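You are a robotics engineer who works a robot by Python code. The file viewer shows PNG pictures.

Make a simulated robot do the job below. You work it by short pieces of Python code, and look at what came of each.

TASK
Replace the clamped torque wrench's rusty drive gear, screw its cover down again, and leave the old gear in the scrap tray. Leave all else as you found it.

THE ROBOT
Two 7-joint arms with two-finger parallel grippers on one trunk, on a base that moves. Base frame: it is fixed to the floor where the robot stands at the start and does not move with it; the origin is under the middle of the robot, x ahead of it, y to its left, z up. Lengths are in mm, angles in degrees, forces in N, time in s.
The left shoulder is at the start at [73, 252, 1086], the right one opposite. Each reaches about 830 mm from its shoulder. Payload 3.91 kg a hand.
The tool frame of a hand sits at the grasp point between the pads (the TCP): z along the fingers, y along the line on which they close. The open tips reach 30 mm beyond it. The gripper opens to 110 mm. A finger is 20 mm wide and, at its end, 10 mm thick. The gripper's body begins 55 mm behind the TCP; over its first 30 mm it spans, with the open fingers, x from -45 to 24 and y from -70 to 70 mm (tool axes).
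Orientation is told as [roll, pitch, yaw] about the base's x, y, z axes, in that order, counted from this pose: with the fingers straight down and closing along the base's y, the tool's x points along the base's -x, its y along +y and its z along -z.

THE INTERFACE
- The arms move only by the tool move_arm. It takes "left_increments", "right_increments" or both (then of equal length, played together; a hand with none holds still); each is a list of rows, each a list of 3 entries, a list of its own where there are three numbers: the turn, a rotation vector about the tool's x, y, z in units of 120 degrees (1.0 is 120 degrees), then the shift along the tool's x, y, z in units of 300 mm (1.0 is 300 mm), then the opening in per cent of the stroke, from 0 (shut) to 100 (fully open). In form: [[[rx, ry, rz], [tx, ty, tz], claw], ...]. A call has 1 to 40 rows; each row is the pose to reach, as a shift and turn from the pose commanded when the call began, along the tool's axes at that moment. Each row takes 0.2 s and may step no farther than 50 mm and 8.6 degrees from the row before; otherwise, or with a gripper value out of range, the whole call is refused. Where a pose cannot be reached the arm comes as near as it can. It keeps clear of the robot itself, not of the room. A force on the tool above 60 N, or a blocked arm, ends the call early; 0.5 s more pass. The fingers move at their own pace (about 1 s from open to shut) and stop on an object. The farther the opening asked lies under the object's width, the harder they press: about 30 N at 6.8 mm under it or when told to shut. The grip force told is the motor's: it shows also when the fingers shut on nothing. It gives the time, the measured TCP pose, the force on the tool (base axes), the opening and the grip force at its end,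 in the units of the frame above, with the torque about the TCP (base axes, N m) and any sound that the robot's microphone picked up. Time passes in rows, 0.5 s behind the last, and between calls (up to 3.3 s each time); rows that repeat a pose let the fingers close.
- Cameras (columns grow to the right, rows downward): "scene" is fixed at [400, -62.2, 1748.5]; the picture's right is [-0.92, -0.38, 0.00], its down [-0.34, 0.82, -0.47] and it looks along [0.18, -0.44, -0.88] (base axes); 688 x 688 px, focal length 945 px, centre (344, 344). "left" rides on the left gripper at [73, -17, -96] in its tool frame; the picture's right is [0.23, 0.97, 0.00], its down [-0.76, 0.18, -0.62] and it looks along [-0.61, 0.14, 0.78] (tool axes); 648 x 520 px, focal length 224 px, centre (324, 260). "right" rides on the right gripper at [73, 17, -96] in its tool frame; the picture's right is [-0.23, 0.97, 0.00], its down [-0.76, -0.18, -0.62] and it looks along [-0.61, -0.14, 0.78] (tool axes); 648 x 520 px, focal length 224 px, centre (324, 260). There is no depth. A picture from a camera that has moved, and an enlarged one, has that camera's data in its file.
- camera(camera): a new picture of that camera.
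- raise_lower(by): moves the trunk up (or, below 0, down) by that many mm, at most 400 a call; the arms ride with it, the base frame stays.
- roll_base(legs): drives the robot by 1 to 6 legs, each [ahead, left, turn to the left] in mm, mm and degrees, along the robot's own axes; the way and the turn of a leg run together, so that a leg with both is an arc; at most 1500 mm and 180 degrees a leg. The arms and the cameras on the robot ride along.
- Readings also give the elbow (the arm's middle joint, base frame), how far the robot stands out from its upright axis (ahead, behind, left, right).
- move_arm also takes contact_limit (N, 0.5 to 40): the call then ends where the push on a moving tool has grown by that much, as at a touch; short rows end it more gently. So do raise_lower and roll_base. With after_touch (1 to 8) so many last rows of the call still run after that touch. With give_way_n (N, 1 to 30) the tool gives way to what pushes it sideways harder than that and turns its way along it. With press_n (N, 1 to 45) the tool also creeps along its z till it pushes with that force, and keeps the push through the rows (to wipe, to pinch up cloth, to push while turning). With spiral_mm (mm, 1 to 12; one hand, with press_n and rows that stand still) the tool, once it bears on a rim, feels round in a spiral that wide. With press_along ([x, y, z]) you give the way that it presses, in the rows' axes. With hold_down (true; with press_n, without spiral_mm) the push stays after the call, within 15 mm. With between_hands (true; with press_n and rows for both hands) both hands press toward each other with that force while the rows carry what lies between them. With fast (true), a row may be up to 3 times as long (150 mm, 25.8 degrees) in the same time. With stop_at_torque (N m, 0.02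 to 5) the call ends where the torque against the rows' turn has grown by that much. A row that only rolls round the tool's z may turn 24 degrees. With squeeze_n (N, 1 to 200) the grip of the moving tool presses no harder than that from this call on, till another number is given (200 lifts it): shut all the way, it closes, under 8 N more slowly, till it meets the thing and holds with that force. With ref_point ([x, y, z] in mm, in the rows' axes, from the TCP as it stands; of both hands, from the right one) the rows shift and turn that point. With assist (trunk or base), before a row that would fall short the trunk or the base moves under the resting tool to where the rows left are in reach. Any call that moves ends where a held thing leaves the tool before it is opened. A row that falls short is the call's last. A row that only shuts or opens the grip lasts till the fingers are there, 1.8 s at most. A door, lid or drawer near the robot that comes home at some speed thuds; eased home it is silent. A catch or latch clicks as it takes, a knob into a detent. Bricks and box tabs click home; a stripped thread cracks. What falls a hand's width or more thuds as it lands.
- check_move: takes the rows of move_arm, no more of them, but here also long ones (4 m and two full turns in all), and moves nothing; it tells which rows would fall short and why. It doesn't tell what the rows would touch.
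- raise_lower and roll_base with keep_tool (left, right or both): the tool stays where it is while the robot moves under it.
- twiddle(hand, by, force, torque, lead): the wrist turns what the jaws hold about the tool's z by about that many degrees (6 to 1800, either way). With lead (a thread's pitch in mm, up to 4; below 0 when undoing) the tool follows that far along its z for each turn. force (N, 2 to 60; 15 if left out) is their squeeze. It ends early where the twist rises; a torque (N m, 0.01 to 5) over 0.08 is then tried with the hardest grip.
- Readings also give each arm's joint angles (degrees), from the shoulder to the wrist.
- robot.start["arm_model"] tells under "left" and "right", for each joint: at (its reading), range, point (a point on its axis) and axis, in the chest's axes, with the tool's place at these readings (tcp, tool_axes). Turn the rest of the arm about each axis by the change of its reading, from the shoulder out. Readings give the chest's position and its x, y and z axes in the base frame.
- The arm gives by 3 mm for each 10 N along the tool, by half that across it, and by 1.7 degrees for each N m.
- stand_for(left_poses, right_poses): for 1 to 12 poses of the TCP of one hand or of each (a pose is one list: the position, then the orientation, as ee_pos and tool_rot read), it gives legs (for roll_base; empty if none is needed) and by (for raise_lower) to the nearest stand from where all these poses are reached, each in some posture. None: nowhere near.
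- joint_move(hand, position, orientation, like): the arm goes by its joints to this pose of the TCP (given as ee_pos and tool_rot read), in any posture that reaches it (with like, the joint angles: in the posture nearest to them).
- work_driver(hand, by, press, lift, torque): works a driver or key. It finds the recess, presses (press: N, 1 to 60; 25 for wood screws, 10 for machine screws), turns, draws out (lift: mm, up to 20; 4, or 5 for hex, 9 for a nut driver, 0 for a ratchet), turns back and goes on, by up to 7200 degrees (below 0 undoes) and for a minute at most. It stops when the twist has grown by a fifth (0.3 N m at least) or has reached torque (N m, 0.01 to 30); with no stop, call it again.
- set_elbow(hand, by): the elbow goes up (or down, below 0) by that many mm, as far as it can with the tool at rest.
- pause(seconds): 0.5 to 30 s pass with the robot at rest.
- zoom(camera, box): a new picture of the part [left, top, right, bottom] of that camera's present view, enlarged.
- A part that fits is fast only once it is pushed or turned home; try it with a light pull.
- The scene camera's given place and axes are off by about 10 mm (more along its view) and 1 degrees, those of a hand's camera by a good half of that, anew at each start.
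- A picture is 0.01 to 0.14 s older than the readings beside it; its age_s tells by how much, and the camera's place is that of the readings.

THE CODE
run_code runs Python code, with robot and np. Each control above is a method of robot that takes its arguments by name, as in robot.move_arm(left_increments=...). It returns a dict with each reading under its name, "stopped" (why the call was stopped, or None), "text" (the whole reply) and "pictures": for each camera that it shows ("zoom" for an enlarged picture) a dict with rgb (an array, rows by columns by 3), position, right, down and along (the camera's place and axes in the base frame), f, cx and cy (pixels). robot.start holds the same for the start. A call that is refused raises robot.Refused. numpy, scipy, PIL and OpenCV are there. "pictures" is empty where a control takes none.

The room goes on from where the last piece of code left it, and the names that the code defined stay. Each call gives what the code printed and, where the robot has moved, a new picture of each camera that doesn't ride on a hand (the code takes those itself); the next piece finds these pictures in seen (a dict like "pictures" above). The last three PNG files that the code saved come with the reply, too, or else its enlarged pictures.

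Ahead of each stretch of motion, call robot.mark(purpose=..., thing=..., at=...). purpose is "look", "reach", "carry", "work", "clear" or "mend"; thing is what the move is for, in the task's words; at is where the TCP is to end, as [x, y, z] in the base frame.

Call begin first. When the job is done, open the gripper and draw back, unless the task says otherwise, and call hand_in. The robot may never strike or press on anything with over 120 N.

Request:
begin()

```text
The code runs in /workdir/runs/start0.
time_s: 0.0
left_ee_pos: [430.9, -42.7, 1079.3]
left_tool_rot: [0.0, 0.0, -0.1]
left_force: [-0.4, -0.4, 0.1]
left_ft_torque: [-0.01, 0.0, -0.01]
left_grip_width: 109.8
left_grip_force: 0.0
left_joint angles: [129.5, 2.4, -67.8, 89.1, -80.9, 112.5, -89.8]
left_elbow: [399.8, 236.6, 1149.7]
right_ee_pos: [266.3, -403.2, 1153.2]
right_tool_rot: [-0.1, -0.1, 0.0]
right_force: [0.3, 0.5, 0.4]
right_ft_torque: [-0.02, -0.01, -0.03]
right_grip_width: 110.0
right_grip_force: 0.0
right_joint angles: [63.5, 125.4, 0.8, 123.6, 136.3, -100.7, 27.9]
right_elbow: [-5.9, -525.2, 1264.8]
trunk travel left (down, up): [-350.0, 164.0]
robot x, y, heading: [-0.4, 2.3, 0.2]
stands out: [486.0, 306.0, 318.0, 604.0]
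chest position: [56.3, -0.2, 1096.2]
chest axes: [[0.8595, 0.0, -0.5112], [0.0, 1.0, 0.0], [0.5112, 0.0, 0.8595]]
at 0 s; pictures: scene
```

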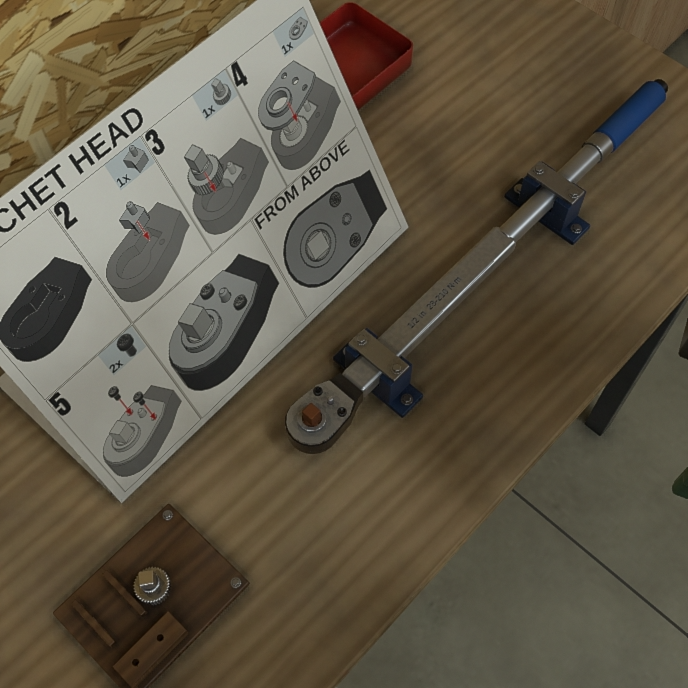

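```python
from PIL import Image
print(robot.start.keys())
for k,v in robot.start.items():
    if k not in('pictures','text'): print(k,v)
s=robot.start['pictures']['scene']
print({k:v for k,v in s.items() if k!='rgb'})
def save(p,n): Image.fromarray(np.asarray(p['rgb']).astype('uint8')).save(n)
r=robot.zoom(camera='scene',box=[0,0,420,510]); save(r['pictures']['zoom'],'a.png')
r=robot.camera(camera='left'); save(r['pictures']['left'],'b.png');L0=r['pictures']['left']
r=robot.camera(camera='right'); save(r['pictures']['right'],'c.png');R0=r['pictures']['right']
```

```text
dict_keys(['stopped', 'text', 'time_s', 'left_ee_pos', 'left_tool_rot', 'left_force', 'left_ft_torque', 'left_grip_width', 'left_grip_force', 'left_joint angles', 'left_elbow', 'right_ee_pos', 'right_tool_rot', 'right_force', 'right_ft_torque', 'right_grip_width', 'right_grip_force', 'right_joint angles', 'right_elbow', 'trunk travel left (down, up)', 'robot x, y, heading', 'stands out', 'chest position', 'chest axes', 'pictures', 'arm_model'])
stopped None
time_s 0.0
left_ee_pos [430.9, -42.7, 1079.3]
left_tool_rot [0.0, 0.0, -0.1]
left_force [-0.4, -0.4, 0.1]
left_ft_torque [-0.01, 0.0, -0.01]
left_grip_width 109.8
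left_grip_force 0.0
left_joint angles [129.5, 2.4, -67.8, 89.1, -80.9, 112.5, -89.8]
left_elbow [399.8, 236.6, 1149.7]
right_ee_pos [266.3, -403.2, 1153.2]
right_tool_rot [-0.1, -0.1, 0.0]
right_force [0.3, 0.5, 0.4]
right_ft_torque [-0.02, -0.01, -0.03]
right_grip_width 110.0
right_grip_force 0.0
right_joint angles [63.5, 125.4, 0.8, 123.6, 136.3, -100.7, 27.9]
right_elbow [-5.9, -525.2, 1264.8]
trunk travel left (down, up) [-350.0, 164.0]
robot x, y, heading [-0.4, 2.3, 0.2]
stands out [486.0, 306.0, 318.0, 604.0]
chest position [56.3, -0.2, 1096.2]
chest axes [[0.8595, 0.0, -0.5112], [0.0, 1.0, 0.0], [0.5112, 0.0, 0.8595]]
arm_model {'left': {'at': [129.46, 2.45, -67.77, 89.13, -80.93, 112.47, -89.78], 'range': [[-66.0, 170.0], [-23.0, 147.0], [-147.0, 147.0], [2.0, 144.0], [-164.0, 164.0], [-115.0, 115.0], [-172.0, 172.0]], 'point': [[20.0, 182.0, 0.0], [20.0, 252.0, 0.0], [97.0, 256.3, 63.4], [270.4, 238.5, 220.8], [274.2, 149.3, 271.9], [232.8, -43.7, 340.1], [260.9, -43.7, 292.9]], 'axis': [[0.0, -1.0, 0.0], [-0.6356, 0.0, 0.772], [-0.7713, -0.0427, -0.635], [0.6008, -0.378, -0.7044], [0.1981, 0.9241, -0.3268], [0.8595, -0.0035, 0.5111], [-0.5111, -0.0001, 0.8595]], 'slides': [False, False, False, False, False, False, False], 'tcp': [329.9, -43.7, 176.8], 'tool_axes': [[-0.8595, -0.0003, -0.5111], [-0.0003, 1.0, -0.0001], [0.5111, 0.0001, -0.8595]]}, 'right': {'at': [63.52, 125.36, 0.78, 123.65, 136.3, -100.75, 27.88], 'range': [[-66.0, 170.0], [-23.0, 147.0], [-147.0, 147.0], [2.0, 144.0], [-164.0, 164.0], [-115.0, 115.0], [-172.0, 172.0]], 'point': [[20.0, -182.0, 0.0], [20.0, -252.0, 0.0], [-31.7, -333.4, 25.8], [-139.3, -523.2, 112.9], [-81.1, -498.3, 193.9], [54.7, -402.6, 320.5], [82.9, -402.5, 273.3]], 'axis': [[0.0, -1.0, 0.0], [-0.446, 0.0, -0.8951], [-0.518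, -0.8155, 0.2581], [-0.7359, 0.5787, 0.3515], [0.65, 0.4584, 0.6062], [0.401, -0.8844, 0.2388], [0.513, 0.0008, -0.8584]], 'slides': [False, False, False, False, False, False, False], 'tcp': [152.1, -402.4, 157.4], 'tool_axes': [[-0.8584, 0.001, -0.513], [0.0005, 1.0, 0.0012], [0.513, 0.0008, -0.8584]]}}
{'position': array([ 400. ,  -62.2, 1748.5]), 'right': array([-0.9248, -0.3806,  0.    ]), 'down': array([-0.3356,  0.8155, -0.4716]), 'along': array([ 0.1795, -0.4361, -0.8818]), 'f': 945.1, 'cx': 344.0, 'cy': 344.0, 'age_s': 0.041}
at 0 s; pictures: a.png, b.png, c.png
```

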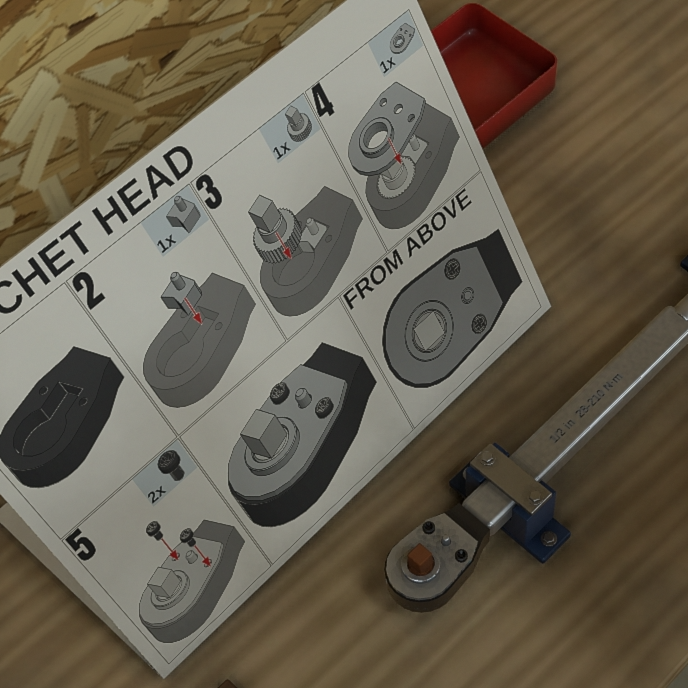

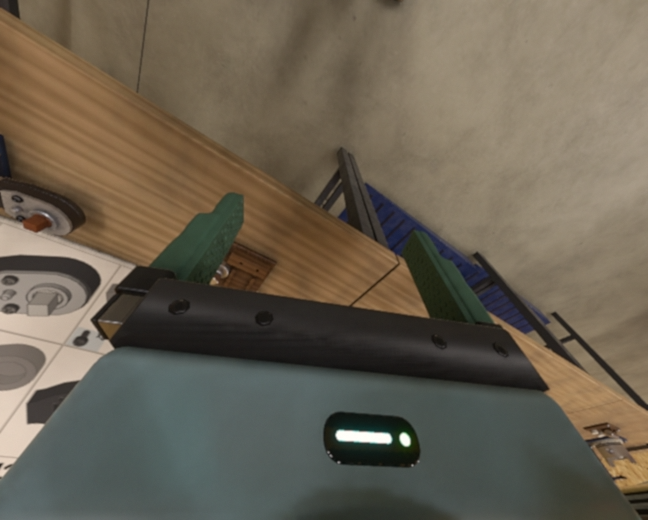

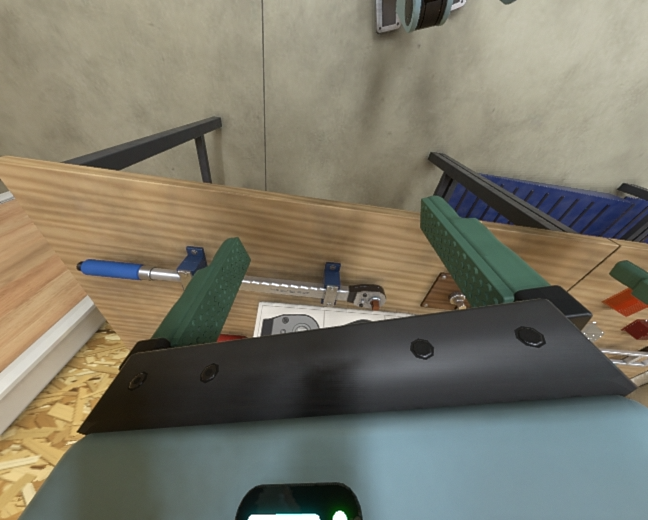

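```python
r=robot.zoom(camera='scene',box=[265,345,385,465]); save(r['pictures']['zoom'],'a.png'); Zh=r['pictures']['zoom']
r=robot.zoom(camera='scene',box=[45,488,255,688]); save(r['pictures']['zoom'],'b.png'); Zf=r['pictures']['zoom']
r=robot.zoom(camera='right',box=[400,180,648,400]); save(r['pictures']['zoom'],'c.png')
print({k:v for k,v in Zh.items() if k!='rgb'},Zh['rgb'].shape)
print({k:v for k,v in R0.items() if k!='rgb'})
print({k:v for k,v in L0.items() if k!='rgb'})
```

```text
{'position': array([ 400. ,  -62.2, 1748.5]), 'right': array([-0.9248, -0.3806,  0.    ]), 'down': array([-0.3356,  0.8155, -0.4716]), 'along': array([ 0.1795, -0.4361, -0.8818]), 'f': 5418.8, 'cx': 452.9, 'cy': -5.7, 'age_s': 0.041} (688, 688, 3)
{'position': array([ 194.2, -386.2, 1248.3]), 'right': array([0.2274, 0.9738, 0.0011]), 'down': array([ 0.7608, -0.1784,  0.624 ]), 'along': array([ 0.6079, -0.1411, -0.7814]), 'f': 223.6, 'cx': 324.0, 'cy': 260.0, 'age_s': 0.033}
{'position': array([ 357.3,  -60.2, 1174.6]), 'right': array([-2.266e-01,  9.740e-01, -4.000e-04]), 'down': array([0.7625, 0.1777, 0.6222]), 'along': array([ 0.606 ,  0.1406, -0.7829]), 'f': 223.6, 'cx': 324.0, 'cy': 260.0, 'age_s': 0.023}
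at 0 s; pictures: a.png, b.png, c.png
```

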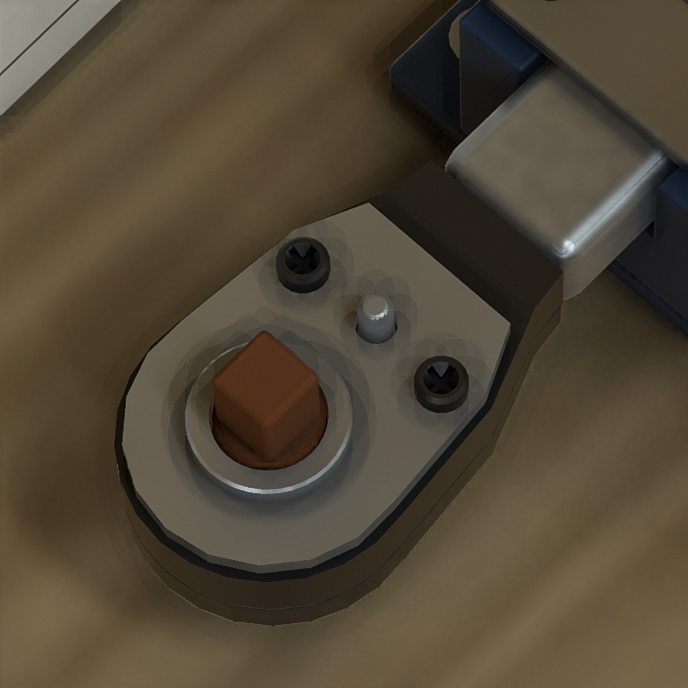

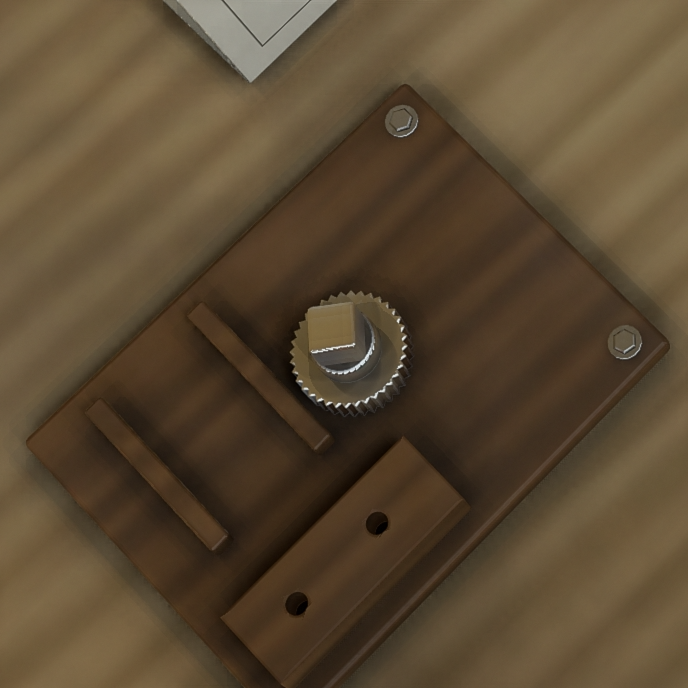

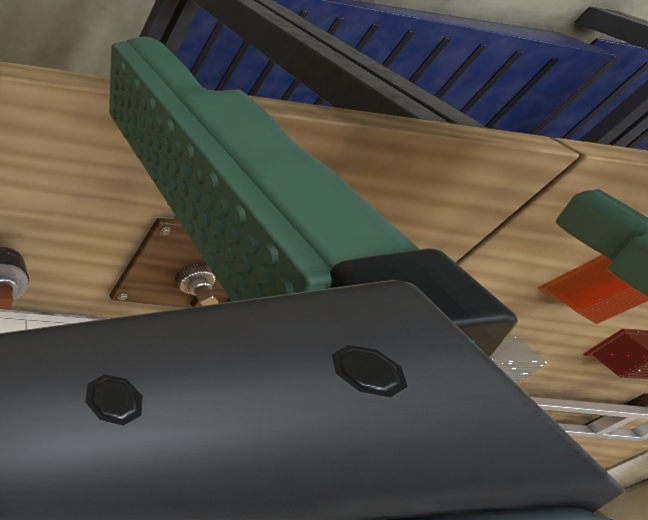

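```python
def ray(p,u,v):
    d=np.array(p['along'])+np.array(p['right'])*(u-p['cx'])/p['f']+np.array(p['down'])*(v-p['cy'])/p['f']
    return np.array(p['position'],float),d/np.linalg.norm(d)
def tri(*rs):
    A=np.zeros((3,3));b=np.zeros(3)
    for o,d in rs:
        M=np.eye(3)-np.outer(d,d);A+=M;b+=M@o
    x=np.linalg.solve(A,b)
    return x,[float(np.linalg.norm(np.cross(x-o,d))) for o,d in rs]
def atz(p,u,v,z):
    o,d=ray(p,u,v);return o+d*(z-o[2])/d[2]
def proj(p,X):
    d=np.array(X,float)-np.array(p['position']);z=d@np.array(p['along'])
    return np.array([p['cx']+p['f']*(d@np.array(p['right']))/z,p['cy']+p['f']*(d@np.array(p['down']))/z])
S0=robot.start['pictures']['scene']
print(tri(ray(S0,312,413),ray(R0,374,305),ray(L0,35,224)))
r=robot.zoom(camera='left',box=[0,130,300,370]); save(r['pictures']['zoom'],'a.png');ZL=r['pictures']['zoom']
r=robot.zoom(camera='left',box=[448,340,648,520]); save(r['pictures']['zoom'],'b.png')
r=robot.zoom(camera='right',box=[0,140,330,420]); save(r['pictures']['zoom'],'c.png')
```

```text
(array([ 565.00825377, -371.60062171,  944.29923463]), [9.359465400889693, 5.44701627539539, 7.393235352482693])
at 0 s; pictures: a.png, b.png, c.png
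```

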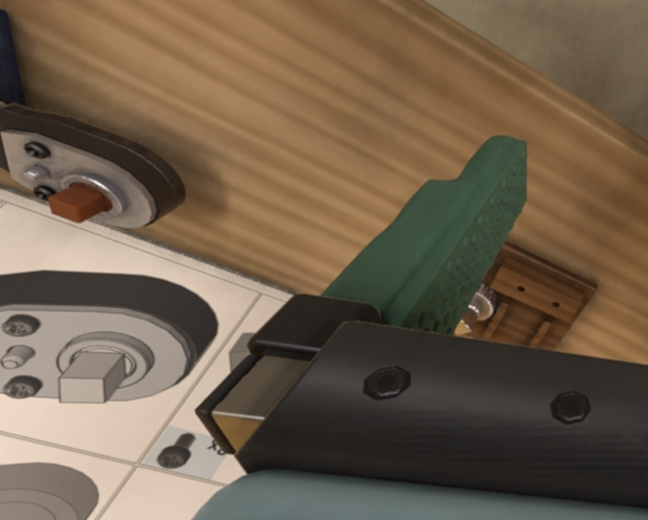

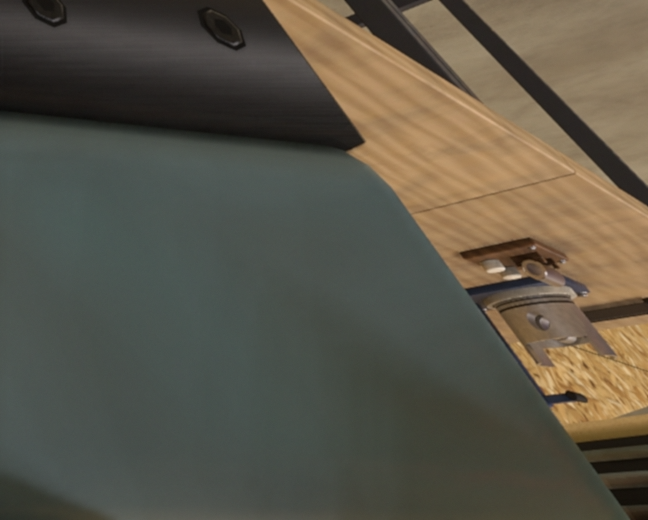

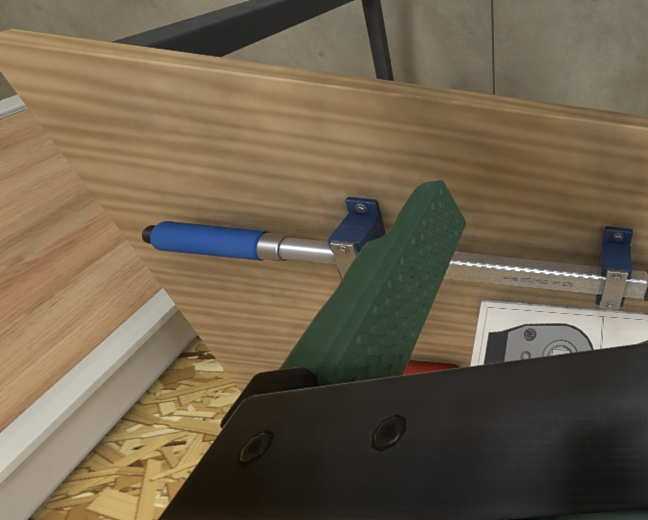

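```python
np.set_printoptions(precision=1,suppress=True)
# table features
print('clampfoot1',tri(ray(S0,409,401),ray(R0,333.5,266.5)))
print('clampfoot2',tri(ray(S0,577,229),ray(R0,195,251)))
print('handle end',tri(ray(S0,661,86),ray(R0,79,266)))
print('fix bolt near',tri(ray(S0,236,582),ray(R0,442.5,277)))
print('fix bolt far',tri(ray(S0,168,515),ray(R0,425.5,305.5)))
print('newgear',tri(ray(S0,152,586),ray(R0,458,298)))
print('bench corner',tri(ray(L0,398,262),ray(R0,620,246)))
for n,uv in dict(e1=(335,688),e2=(688,290),cardL=(122,502),cardR=(408,230),cardback=(0,390),tray1=(412,62),tray2=(358,108),tray3=(350,15),fx1=(170,503),fx2=(249,586),fx3=(53,613),wall=(688,70),wall2=(580,0)).items():
    print(n,atz(S0,*uv,900))
r=robot.zoom(camera='scene',box=[290,0,440,150]); save(r['pictures']['zoom'],'a.png');Zt=r['pictures']['zoom']
r=robot.zoom(camera='scene',box=[130,30,360,260]); save(r['pictures']['zoom'],'b.png')
r=robot.zoom(camera='scene',box=[0,180,290,490]); save(r['pictures']['zoom'],'c.png')
```

```text
clampfoot1 (array([ 486.2, -438.8,  905. ]), [6.054515607565559, 6.054515607565663])
clampfoot2 (array([ 393.3, -705.5,  891.1]), [8.798990387416977, 8.798990387417346])
handle end (array([ 360. , -930.2,  910.5]), [5.883121429391634, 5.883121429391494])
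fix bolt near (array([ 567.6, -217.9,  902.7]), [3.206922108537343, 3.206922108537202])
fix bolt far (array([ 652. , -249.3,  904.8]), [3.1570434408032204, 3.1570434408031147])
newgear (array([ 631.9, -183.9,  913.2]), [4.0370404695284785, 4.037040469528614])
bench corner (array([550.4, 100.9, 903.6]), [5.090863499157072, 5.0908634991568835])
e1 [ 453.3 -171.5  900. ]
e2 [ 263.1 -678.8  900. ]
cardL [ 700.9 -248.   900. ]
cardR [ 561.9 -638.5  900. ]
cardback [ 868.7 -304.   900. ]
tray1 [ 644.  -871.5  900. ]
tray2 [ 677.2 -778.9  900. ]
tray3 [ 743.4 -916.3  900. ]
fx1 [ 658.9 -264.2  900. ]
fx2 [ 557.9 -222.2  900. ]
fx3 [ 707.9 -134.7  900. ]
wall [ 331.9 -985.8  900. ]
wall2 [  484.5 -1051.5   900. ]
at 0 s; pictures: a.png, b.png, c.png
```

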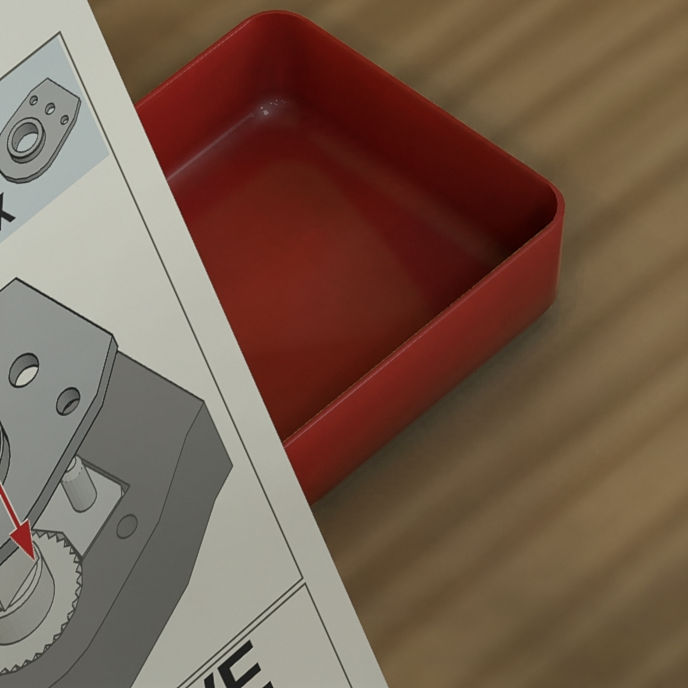

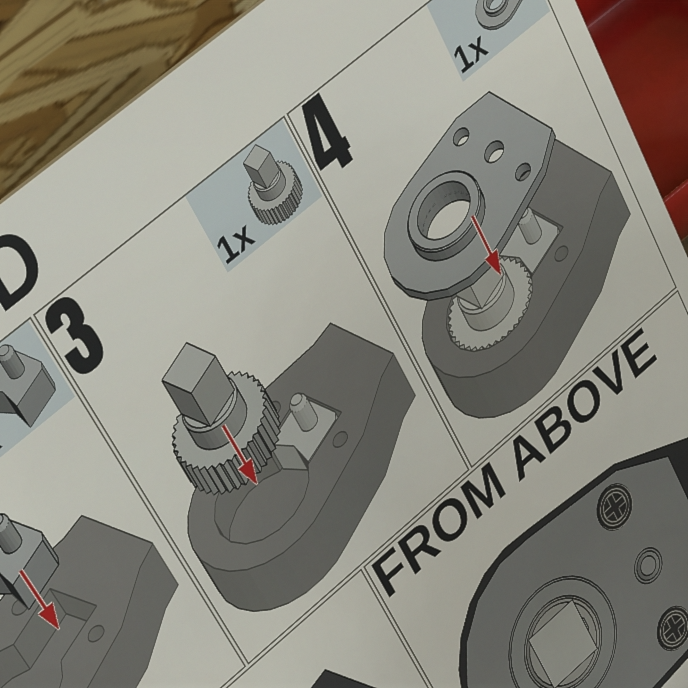

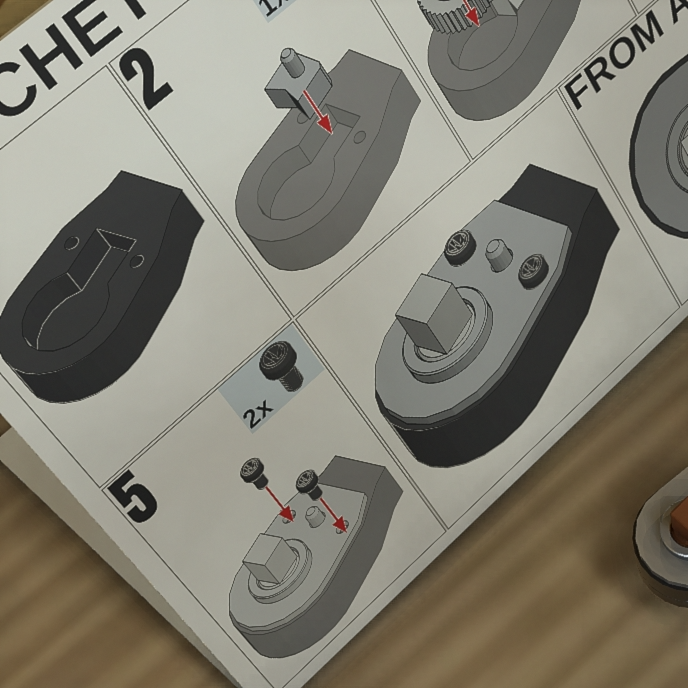

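```python
import cv2
def ortho(p,z,x0,x1,y0,y1,s=1.0):
    xs=np.arange(x1,x0,-s); ys=np.arange(y1,y0,-s)
    X,Y=np.meshgrid(xs,ys,indexing='ij')
    D=np.stack([X,Y,np.full_like(X,z)],-1)-np.array(p['position'])
    zz=D@np.array(p['along'])
    u=p['cx']+p['f']*(D@np.array(p['right']))/zz; v=p['cy']+p['f']*(D@np.array(p['down']))/zz
    u[zz<=0]=-1
    return cv2.remap(np.asarray(p['rgb']).astype('uint8'),(u-.5).astype('float32'),(v-.5).astype('float32'),cv2.INTER_CUBIC)
ims=[ortho(p,900.,200.,1200.,-1100.,500.,2.) for p in (S0,L0,R0)]
Image.fromarray(np.concatenate(ims,0)).save('a.png')
yaw=-20.5
poses=[[565,-372,950,0,0,yaw],[640,-150,930,0,0,yaw],[690,-800,950,0,0,yaw-25],[690,-800,1050,0,0,yaw-25]]
for P in (poses[:2],poses):
    try:
        print(robot.stand_for(right_poses=P))
    except Exception as e: print(e)
for n,uv in dict(c1=(565,195),c2=(270,3),c3=(283,447)).items():
    print(n,atz(Zt,*uv,935))
print(atz(Zt,555,300,900))
```

```text
{'stopped': None, 'text': 'legs: [[75.0, 0.0, 0.0]]\nby: 0.0', 'legs': [[75.0, 0.0, 0.0]], 'by': 0.0, 'pictures': {}}
{'stopped': None, 'text': 'legs: [[225.0, -225.0, 0.0]]\nby: 100.0', 'legs': [[225.0, -225.0, 0.0]], 'by': 100.0, 'pictures': {}}
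c1 [ 643.4 -867.6  935. ]
c2 [ 739.7 -903.   935. ]
c3 [ 678.2 -761.1  935. ]
[ 643.2 -865.8  900. ]
at 0 s; pictures: scene, a.png
```

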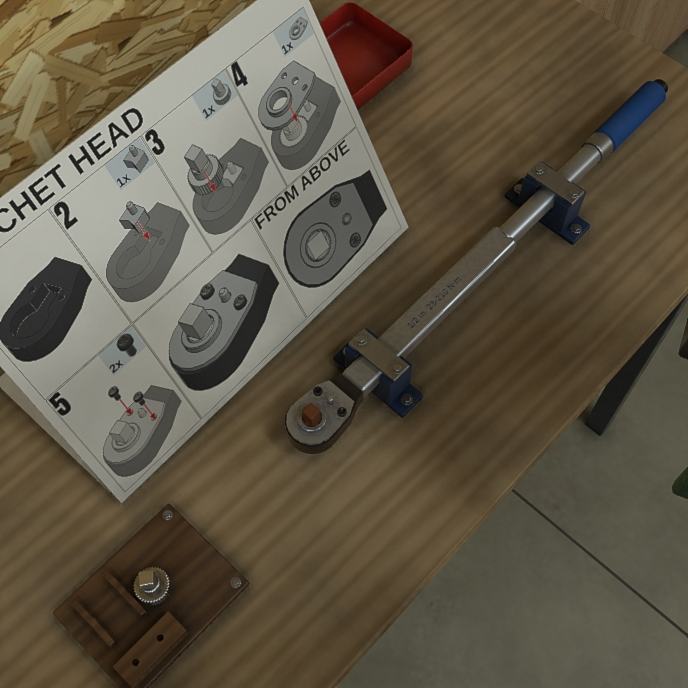

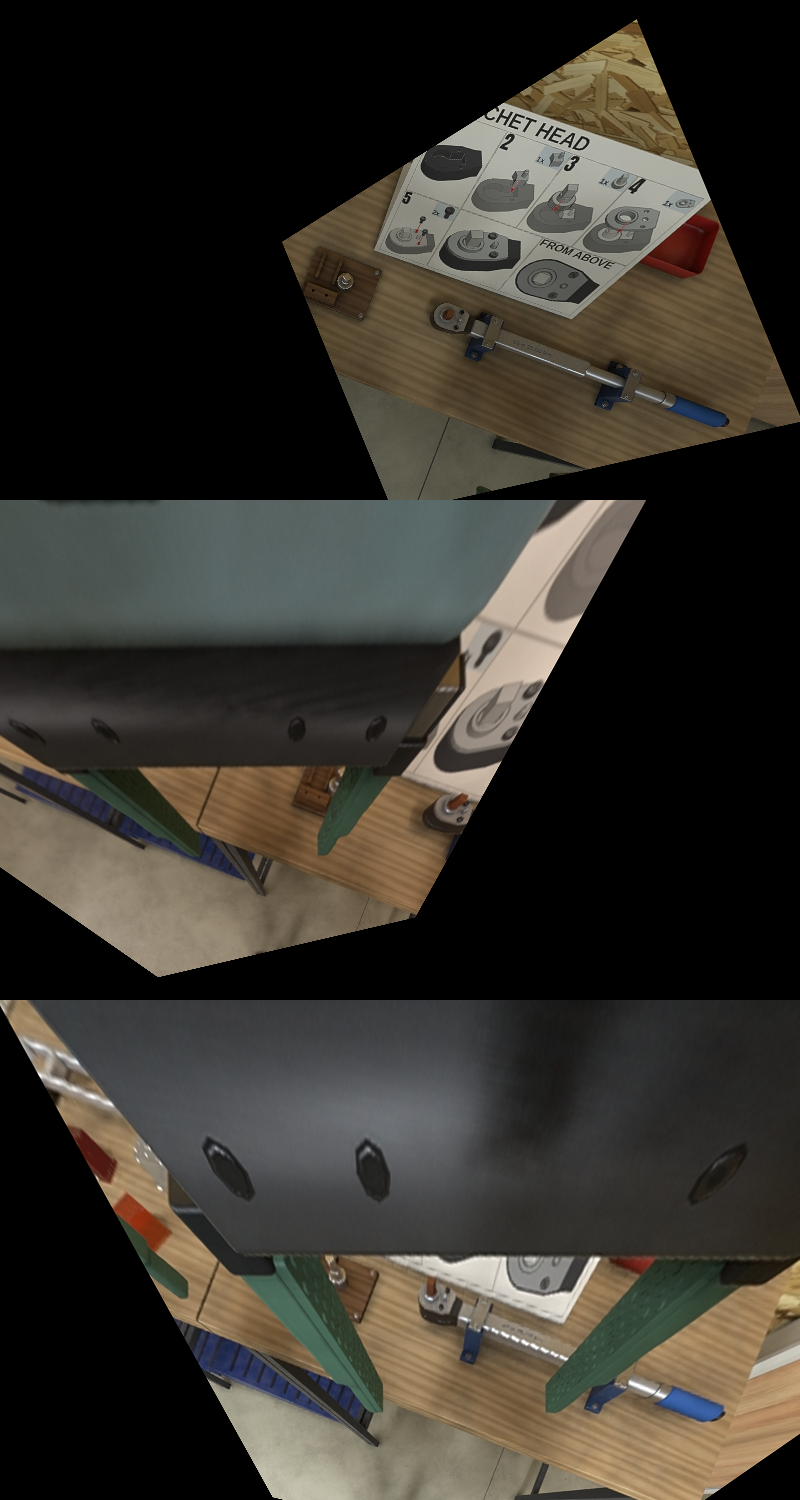

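```python
r=robot.zoom(camera='scene',box=[488,0,688,200]); save(r['pictures']['zoom'],'a.png');Zw=r['pictures']['zoom']
r=robot.zoom(camera='right',box=[0,0,648,260]); save(r['pictures']['zoom'],'b.png')
r=robot.zoom(camera='right',box=[540,240,648,400]); save(r['pictures']['zoom'],'c.png')
A_=np.array([np.cos(np.radians(-20.5)),np.sin(np.radians(-20.5)),0]);B_=np.array([-A_[1],A_[0],0])
def ab(X): return np.array([X@A_,X@B_,X[2]])
for n,uv in dict(legR=(220,120),legR2=(65,162),legL=(432,155),wheel=(385,30),wheel2=(425,28)).items(): print(n,atz(R0,*uv,0),ab(atz(R0,*uv,0)))
print(ab(atz(S0,597,433,0)))
for uv in [(0,157),(300,195),(620,246),(105,320),(0,180),(125,345)]: print(uv,ab(atz(R0,*uv,900)))
for uv in [(0,200),(15,195),(88,297),(0,375)]: print(uv,ab(atz(R0,*uv,0)), ab(ray(R0,*uv)[1])*100)
print(ab(np.array(R0['position'])))
```

```text
legR [ 221.6 -899.7    0. ] [ 522.7 -765.1    0. ]
legR2 [  207.3 -1793.7     0. ] [  822.3 -1607.5     0. ]
legL [613.2  93.9   0. ] [541.5 302.7   0. ]
wheel [  95.4 -115.9    0. ] [130.  -75.2   0. ]
wheel2 [125.4  36.7   0. ] [104.6  78.3   0. ]
[ 525.1 -799.6    0. ]
(0, 157) [ 462.7 -750.   900. ]
(300, 195) [ 464.5 -313.5  900. ]
(620, 246) [487.6 296.3 900. ]
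(105, 320) [ 856.4 -783.   900. ]
(0, 180) [ 499.6 -775.5  900. ]
(125, 345) [ 973.5 -781.9  900. ]
(0, 200) [ 1100.4 -2110.2     0. ] [ 33.5 -77.7 -53.4]
(15, 195) [ 1055.6 -2000.8     0. ] [ 33.  -76.2 -55.7]
(88, 297) [ 1938.3 -2038.7     0. ] [ 60.3 -64.9 -46.4]
(0, 375) [ 3567.1 -3820.      0. ] [ 65.6 -71.2 -25.2]
[ 317.2 -293.7 1248.3]
at 0 s; pictures: a.png, b.png, c.png
```

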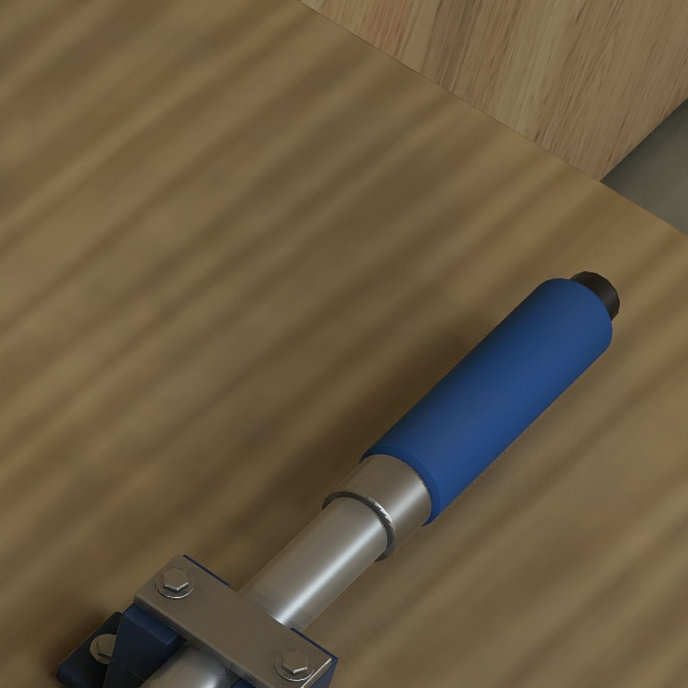

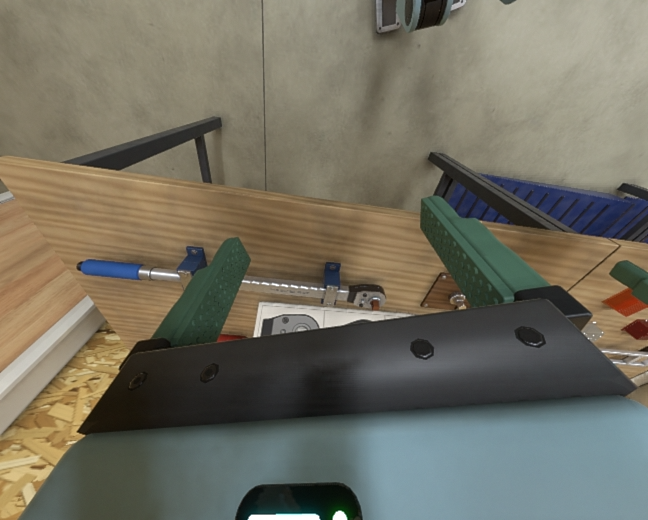

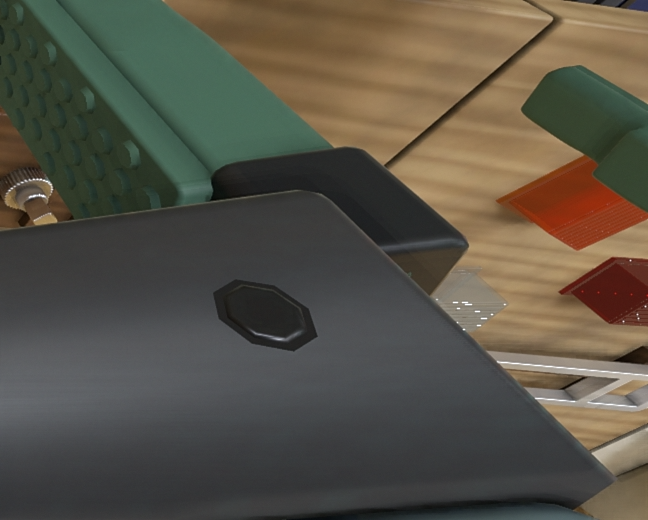

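```python
from scipy.spatial.transform import Rotation as Rot, Slerp
R00=np.diag([-1.,1,-1])
def RM(rpy): return Rot.from_euler('xyz',rpy,degrees=True).as_matrix()@R00
def RPY(R): return Rot.from_matrix(R@R00).as_euler('xyz',degrees=True)
st=dict(robot.start)
grip={'left':100.,'right':100.}
def upd(r):
    for k,v in r.items():
        if k not in('pictures',): st[k]=v
    return r
def pose(h): return np.array(st[h+'_ee_pos'],float),RM(st[h+'_tool_rot'])
def row(p0,R0_,p,R,g):
    rv=Rot.from_matrix(R0_.T@R).as_rotvec(degrees=True)/120
    return [rv.tolist(),(R0_.T@(np.array(p)-p0)/300).tolist(),float(np.clip(g,0,100))]
def path(h,wps,g=None,vmax=40,wmax=7,nmin=2,start=None,n=None,rnd=25):
    """wps: list of (pos,R); rounded corners, eased ends"""
    p0,R0_=start if start is not None else pose(h)
    P=[p0]+[np.array(w[0],float) for w in wps];Rs=[R0_]+[w[1] for w in wps]
    seg=[max(np.linalg.norm(P[i+1]-P[i])/vmax,np.degrees(Rot.from_matrix(Rs[i].T@Rs[i+1]).magnitude())/wmax,1e-3) for i in range(len(wps))]
    T=np.r_[0,np.cumsum(seg)];sl=Slerp(T,Rot.from_matrix(np.array(Rs)))
    N=n or max(nmin,int(np.ceil(T[-1]+1.5)))
    e=min(1.5,N/2)/N
    def ease(u):
        v=1/(1-e)
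        return v*u*u/(2*e) if u<e else (1-v*(1-u)**2/(2*e) if u>1-e else v*(u-e/2))
    g0=grip[h];g1=g0 if g is None else g
    rows=[]
    for i in range(1,N+1):
        t=min(T[-1],max(0,ease(i/N)*T[-1]))
        p=np.array([np.interp(t,T,[q[k] for q in P]) for k in range(3)])
        rows.append(row(p0,R0_,p,sl(t).as_matrix(),g1))
    return rows
def brief(r,hs=('left','right')):
    print('t',r.get('time_s'),'stopped',r.get('stopped'))
    for h in hs:
        if h+'_ee_pos' in r: print(' ',h,r[h+'_ee_pos'],r[h+'_tool_rot'],'F',r[h+'_force'],'T',r[h+'_ft_torque'],'w',r[h+'_grip_width'],r[h+'_grip_force'],'q',r.get(h+'_joint angles'))
    known=('left_','right_','time_s','trunk travel','robot x','stands out','chest')
    for l in r['text'].split('\n'):
        if not l.startswith(known): print('  >',l)
def go(h,wps,g=None,hold=0,kw={},quiet=False,**k):
    rows=path(h,wps,g,**k); rows+= [rows[-1]]*hold
    r=upd(robot.move_arm(**{h+'_increments':rows},**kw))
    if g is not None: grip[h]=g
    if not quiet: brief(r,(h,))
    return r
def cam(c,n=None):
    p=robot.camera(camera=c)['pictures'][c]
    if n: save(p,n)
    return p
def zoom(c,box,n=None):
    p=robot.zoom(camera=c,box=[float(b) for b in box])['pictures']['zoom']
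    if n: save(p,n)
    return p
tgt=[([450,-43,1110],RM([0,-27,0]))]
print(robot.check_move(left_increments=path('left',tgt))['text'])
robot.mark(purpose='look',thing='bench behind the fixture, for a screwdriver',at=[450,-43,1110])
r=go('left',tgt)
L1=cam('left','a.png')
zoom('left',[100,100,420,340],'b.png')
```

```text
every row is in reach
t 1.6 stopped None
  left [449.3, -43.1, 1109.7] [0.2, -26.6, 0.1] F [0.5, 0.1, -0.2] T [-0.02, 0.0, 0.01] w 109.8 0.0 q [145.5, 6.5, -80.5, 100.0, -90.4, 99.6, -86.7]
  > left joints allow a turn about the tool's z of: [80.0, -260.0]
at 2 s; pictures: scene, a.png, b.png
```

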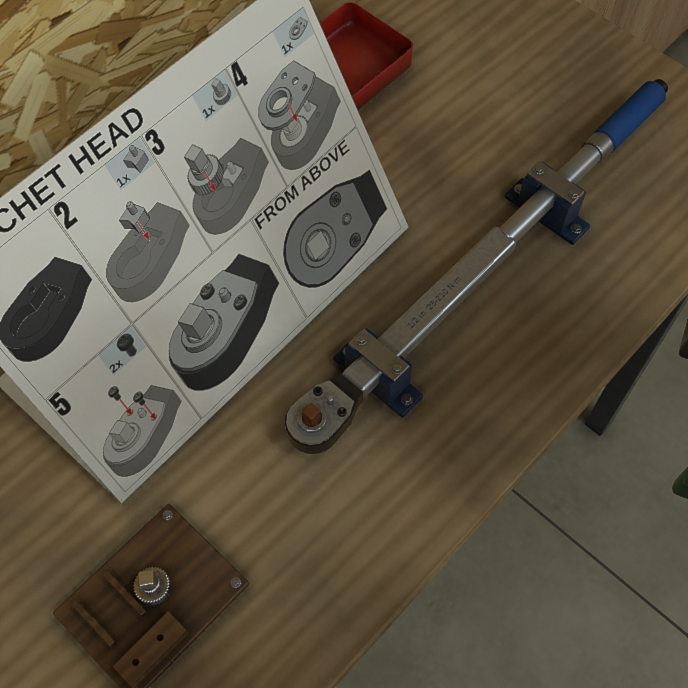

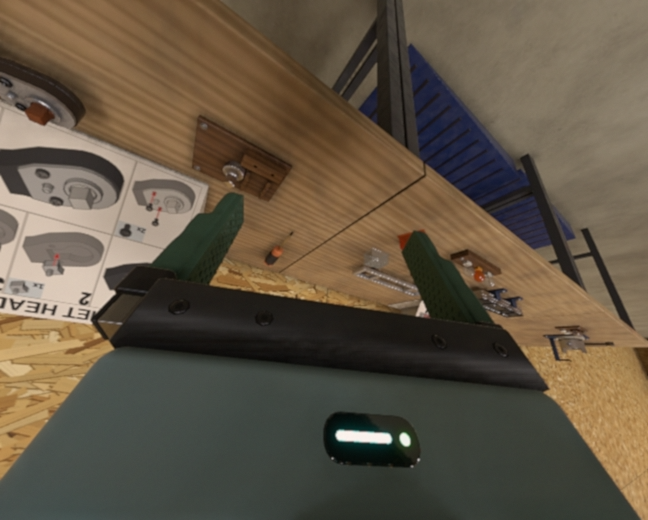

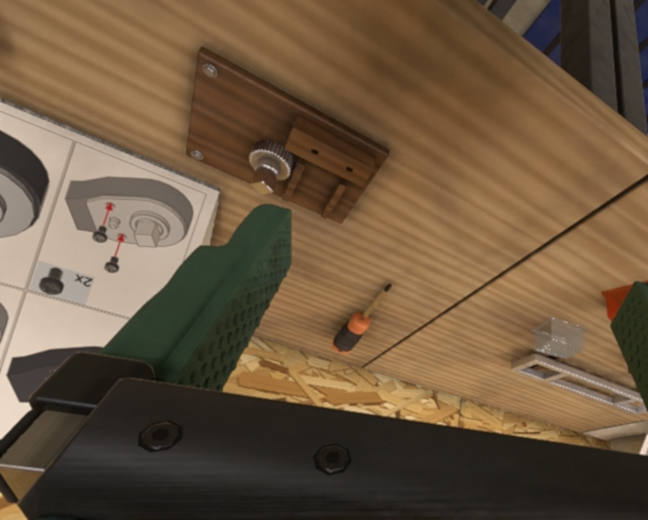

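```python
Zd=zoom('left',[245,220,315,276],'a.png')
Zf1=zoom('left',[185,110,305,206],'b.png')
Zh1=zoom('left',[0,50,110,138],'c.png')
print(ab(atz(L1,292,233,903)),ab(atz(L1,268,263,912)))
print(atz(L1,292,233,903),atz(L1,268,263,912))
```

```text
[752.7 207.9 903. ] [937.1 218.6 912. ]
[777.8 -68.8 903. ] [ 954.3 -123.4  912. ]
at 2 s; pictures: a.png, b.png, c.png
```

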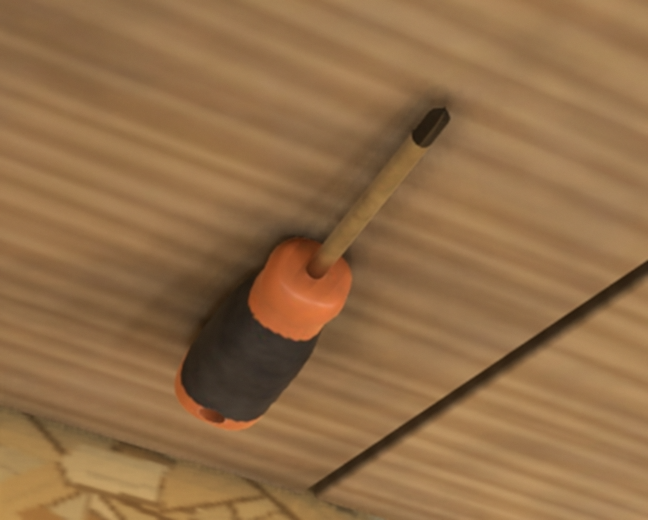

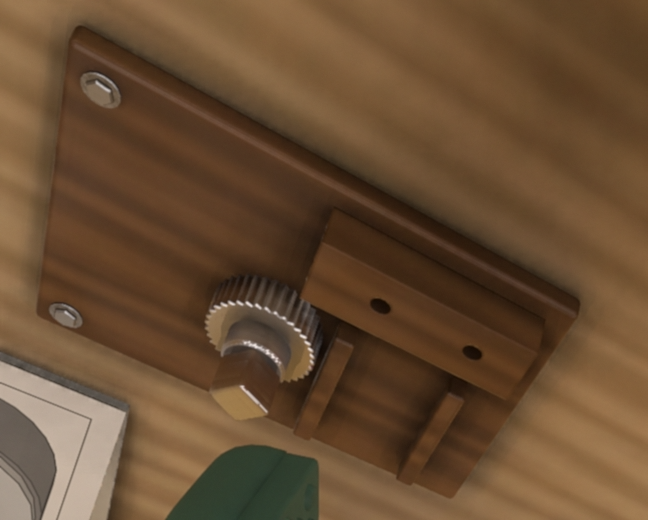

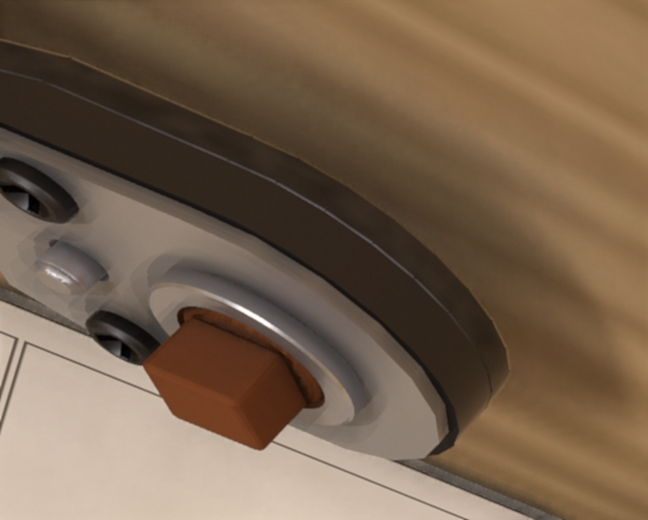

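```python
Zh2=zoom('right',[345,275,395,315],'a.png')
pts={'sN':((441,376),(22,197)),'sF':((303,259),(118,343)),'pin':((376,305),(60,277)),
     'q1':((268,331),(172,415)),'q2':((319,377),(144,367)),'q3':((264,423),(234,407)),'q4':((214,377),(262,450))}
for k,(a,b) in pts.items():
    X,e=tri(ray(Zh,*a),ray(Zh1,*b));print(k,ab(X),e)
for n,uv in {'sN':(441,376),'sF':(303,259),'pin':(376,305),'pinbase':(377,325),'bossL':(185,420),'bossR':(352,420),'q1':(268,331),'q2':(319,377),'q3':(264,423),'q4':(214,377)}.items():
    print(n,ab(atz(Zh,*uv,935)))
print(proj(Zh,atz(Zh,376,305,935)+[0,0,1])-[376,305])
zoom('scene',[310,380,355,425],'b.png')
zoom('scene',[175,265,275,365],'c.png')
```

```text
sN [ 651.9 -182.8  923.5] [5.400537645934109, 5.400537645934116]
sF [ 683.5 -182.6  923.3] [5.5176282532701535, 5.517628253270344]
pin [ 668.4 -184.2  924.7] [5.683732919956834, 5.683732919956837]
q1 [ 672.4 -162.9  941.8] [5.856068226900327, 5.856068226900492]
q2 [ 660.8 -162.6  941.8] [5.930015929592018, 5.930015929591886]
q3 [ 661.5 -150.6  941.9] [5.85176178055665, 5.851761780556726]
q4 [ 673.4 -151.1  940.8] [5.936596064715725, 5.936596064715949]
sN [ 645.6 -183.6  935. ]
sF [ 676.8 -183.6  935. ]
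pin [ 662.2 -185.7  935. ]
pinbase [ 659.6 -183.2  935. ]
bossL [ 670.9 -149.4  935. ]
bossR [ 650.9 -168.   935. ]
q1 [ 672.  -170.2  935. ]
q2 [ 660.1 -169.9  935. ]
q3 [ 661.  -157.8  935. ]
q4 [ 672.7 -158.2  935. ]
[-0.2 -2.6]
at 2 s; pictures: a.png, b.png, c.png
```

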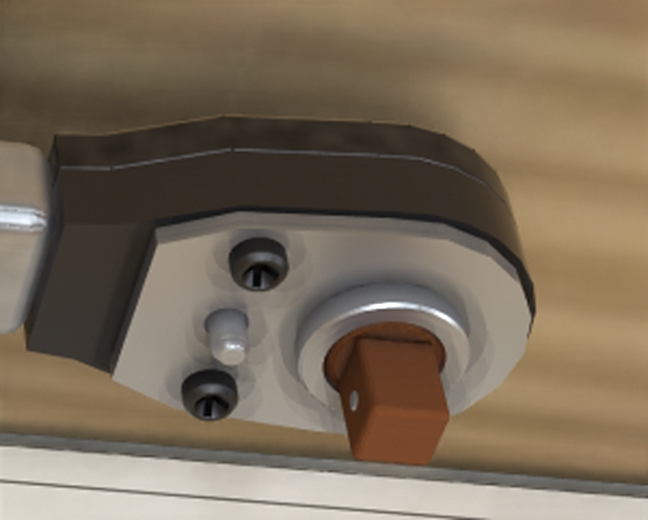

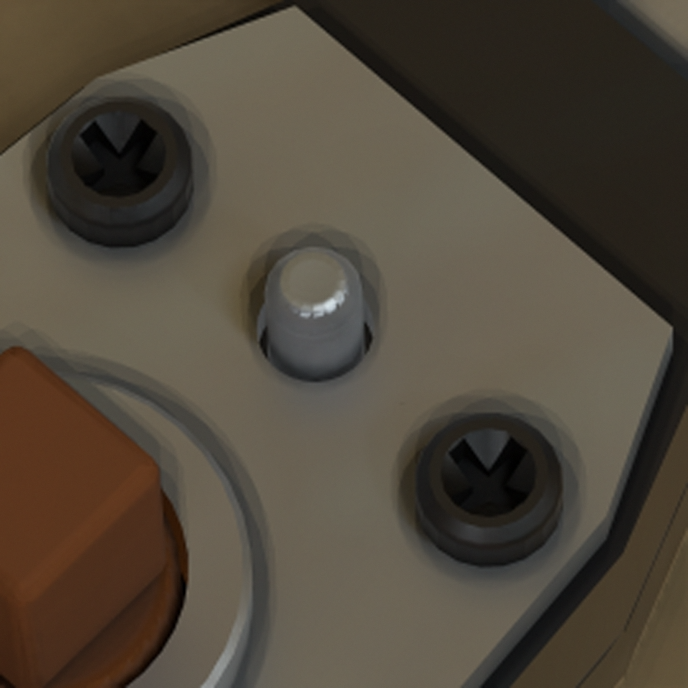

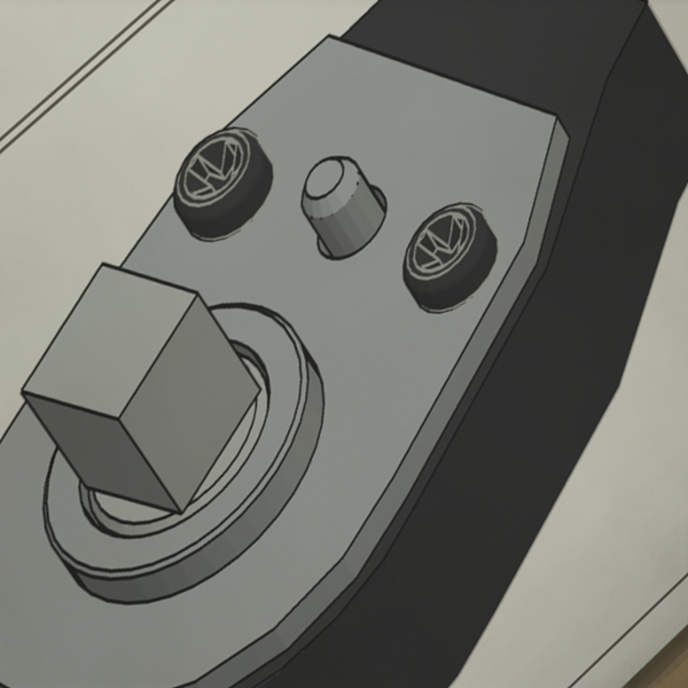

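```python
F1=zoom('left',[170,180,270,290],'a.png')
F2=zoom('left',[390,220,500,330],'b.png')
F3=zoom('right',[405,185,525,315],'c.png')
print(F1['rgb'].shape,F2['rgb'].shape,F3['rgb'].shape)
for F in (F1,F2,F3): print(F['f'],F['cx'],F['cy'])
def camtool(p,h):
    P,R=pose(h)
    return R.T@(p['position']-P),R.T@p['right'],R.T@p['down'],R.T@p['along']
np.set_printoptions(precision=4,suppress=True)
print(camtool(F1,'left'));print(camtool(F3,'right'))
```

```text
(520, 648, 3) (520, 648, 3) (520, 648, 3)
1057.1 815.6 378.2
1057.1 -248.0 189.1
894.5 -240.0 300.0
(array([ 73.3563, -17.0738, -96.4037]), array([0.2264, 0.974 , 0.0015]), array([-0.7607,  0.1779, -0.6243]), array([-0.6084,  0.1401,  0.7811]))
(array([ 71.9339,  16.9338, -95.2554]), array([-0.2274,  0.9738, -0.0022]), array([-0.7618, -0.1793, -0.6225]), array([-0.6065, -0.1399,  0.7827]))
at 2 s; pictures: a.png, b.png, c.png
```

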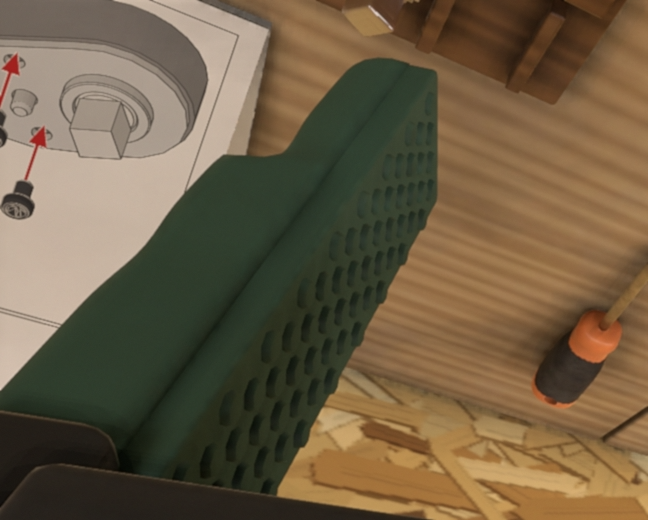

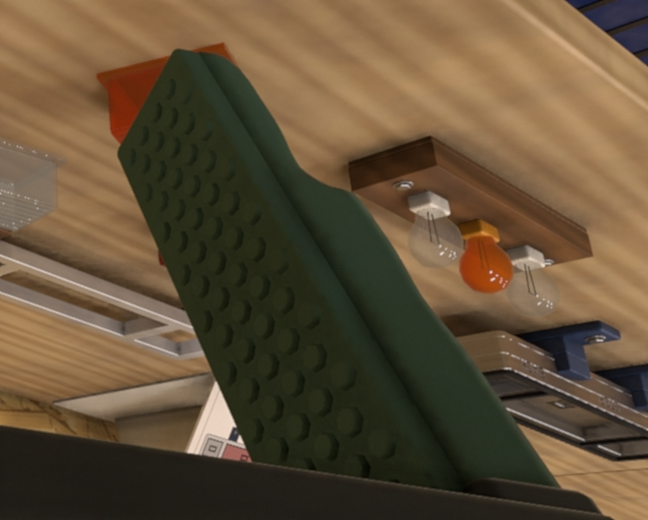

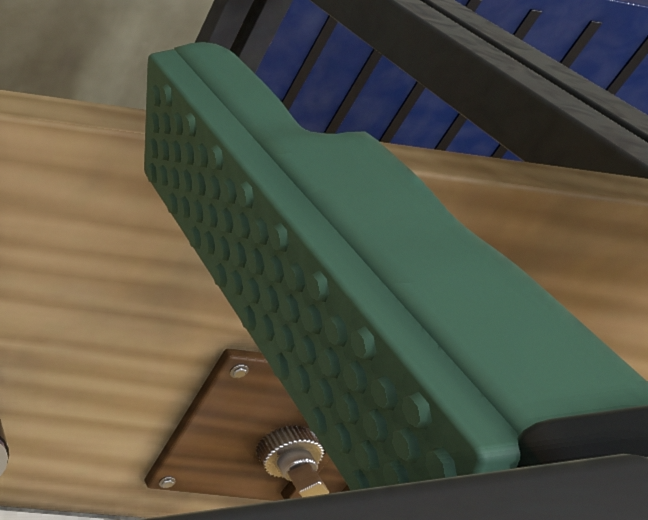

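```python
np.set_printoptions(precision=2,suppress=True)
zoom('left',[335,225,475,337],'a.png')
zoom('left',[440,240,648,400],'b.png')
zoom('left',[0,180,200,440],'c.png')
P,R=pose('left')
def toolplane(p,u,v,y,h='left'):
    P,R=pose(h);o,d=ray(p,u,v);o=R.T@(o-P);d=R.T@d
    return o+d*(y-o[1])/d[1]
for uv in [(437,70),(437,200),(275,492),(140,472)]: print(toolplane(F1,*uv,-55))
for uv in [(176,50),(118,152),(252,460)]: print(toolplane(F2,*uv,55))
print(ab(atz(L1,281,273,900)),ab(atz(L1,225,258,900)))
```

```text
[  5.28 -55.    43.71]
[-15.82 -55.    44.35]
[-16.87 -55.   -16.58]
[  6.65 -55.   -37.49]
[14.05 55.   26.32]
[-3.65 55.   26.54]
[ -4.28  55.   -27.06]
[1013.76  288.4   900.  ] [1028.57  111.97  900.  ]
at 2 s; pictures: a.png, b.png, c.png
```

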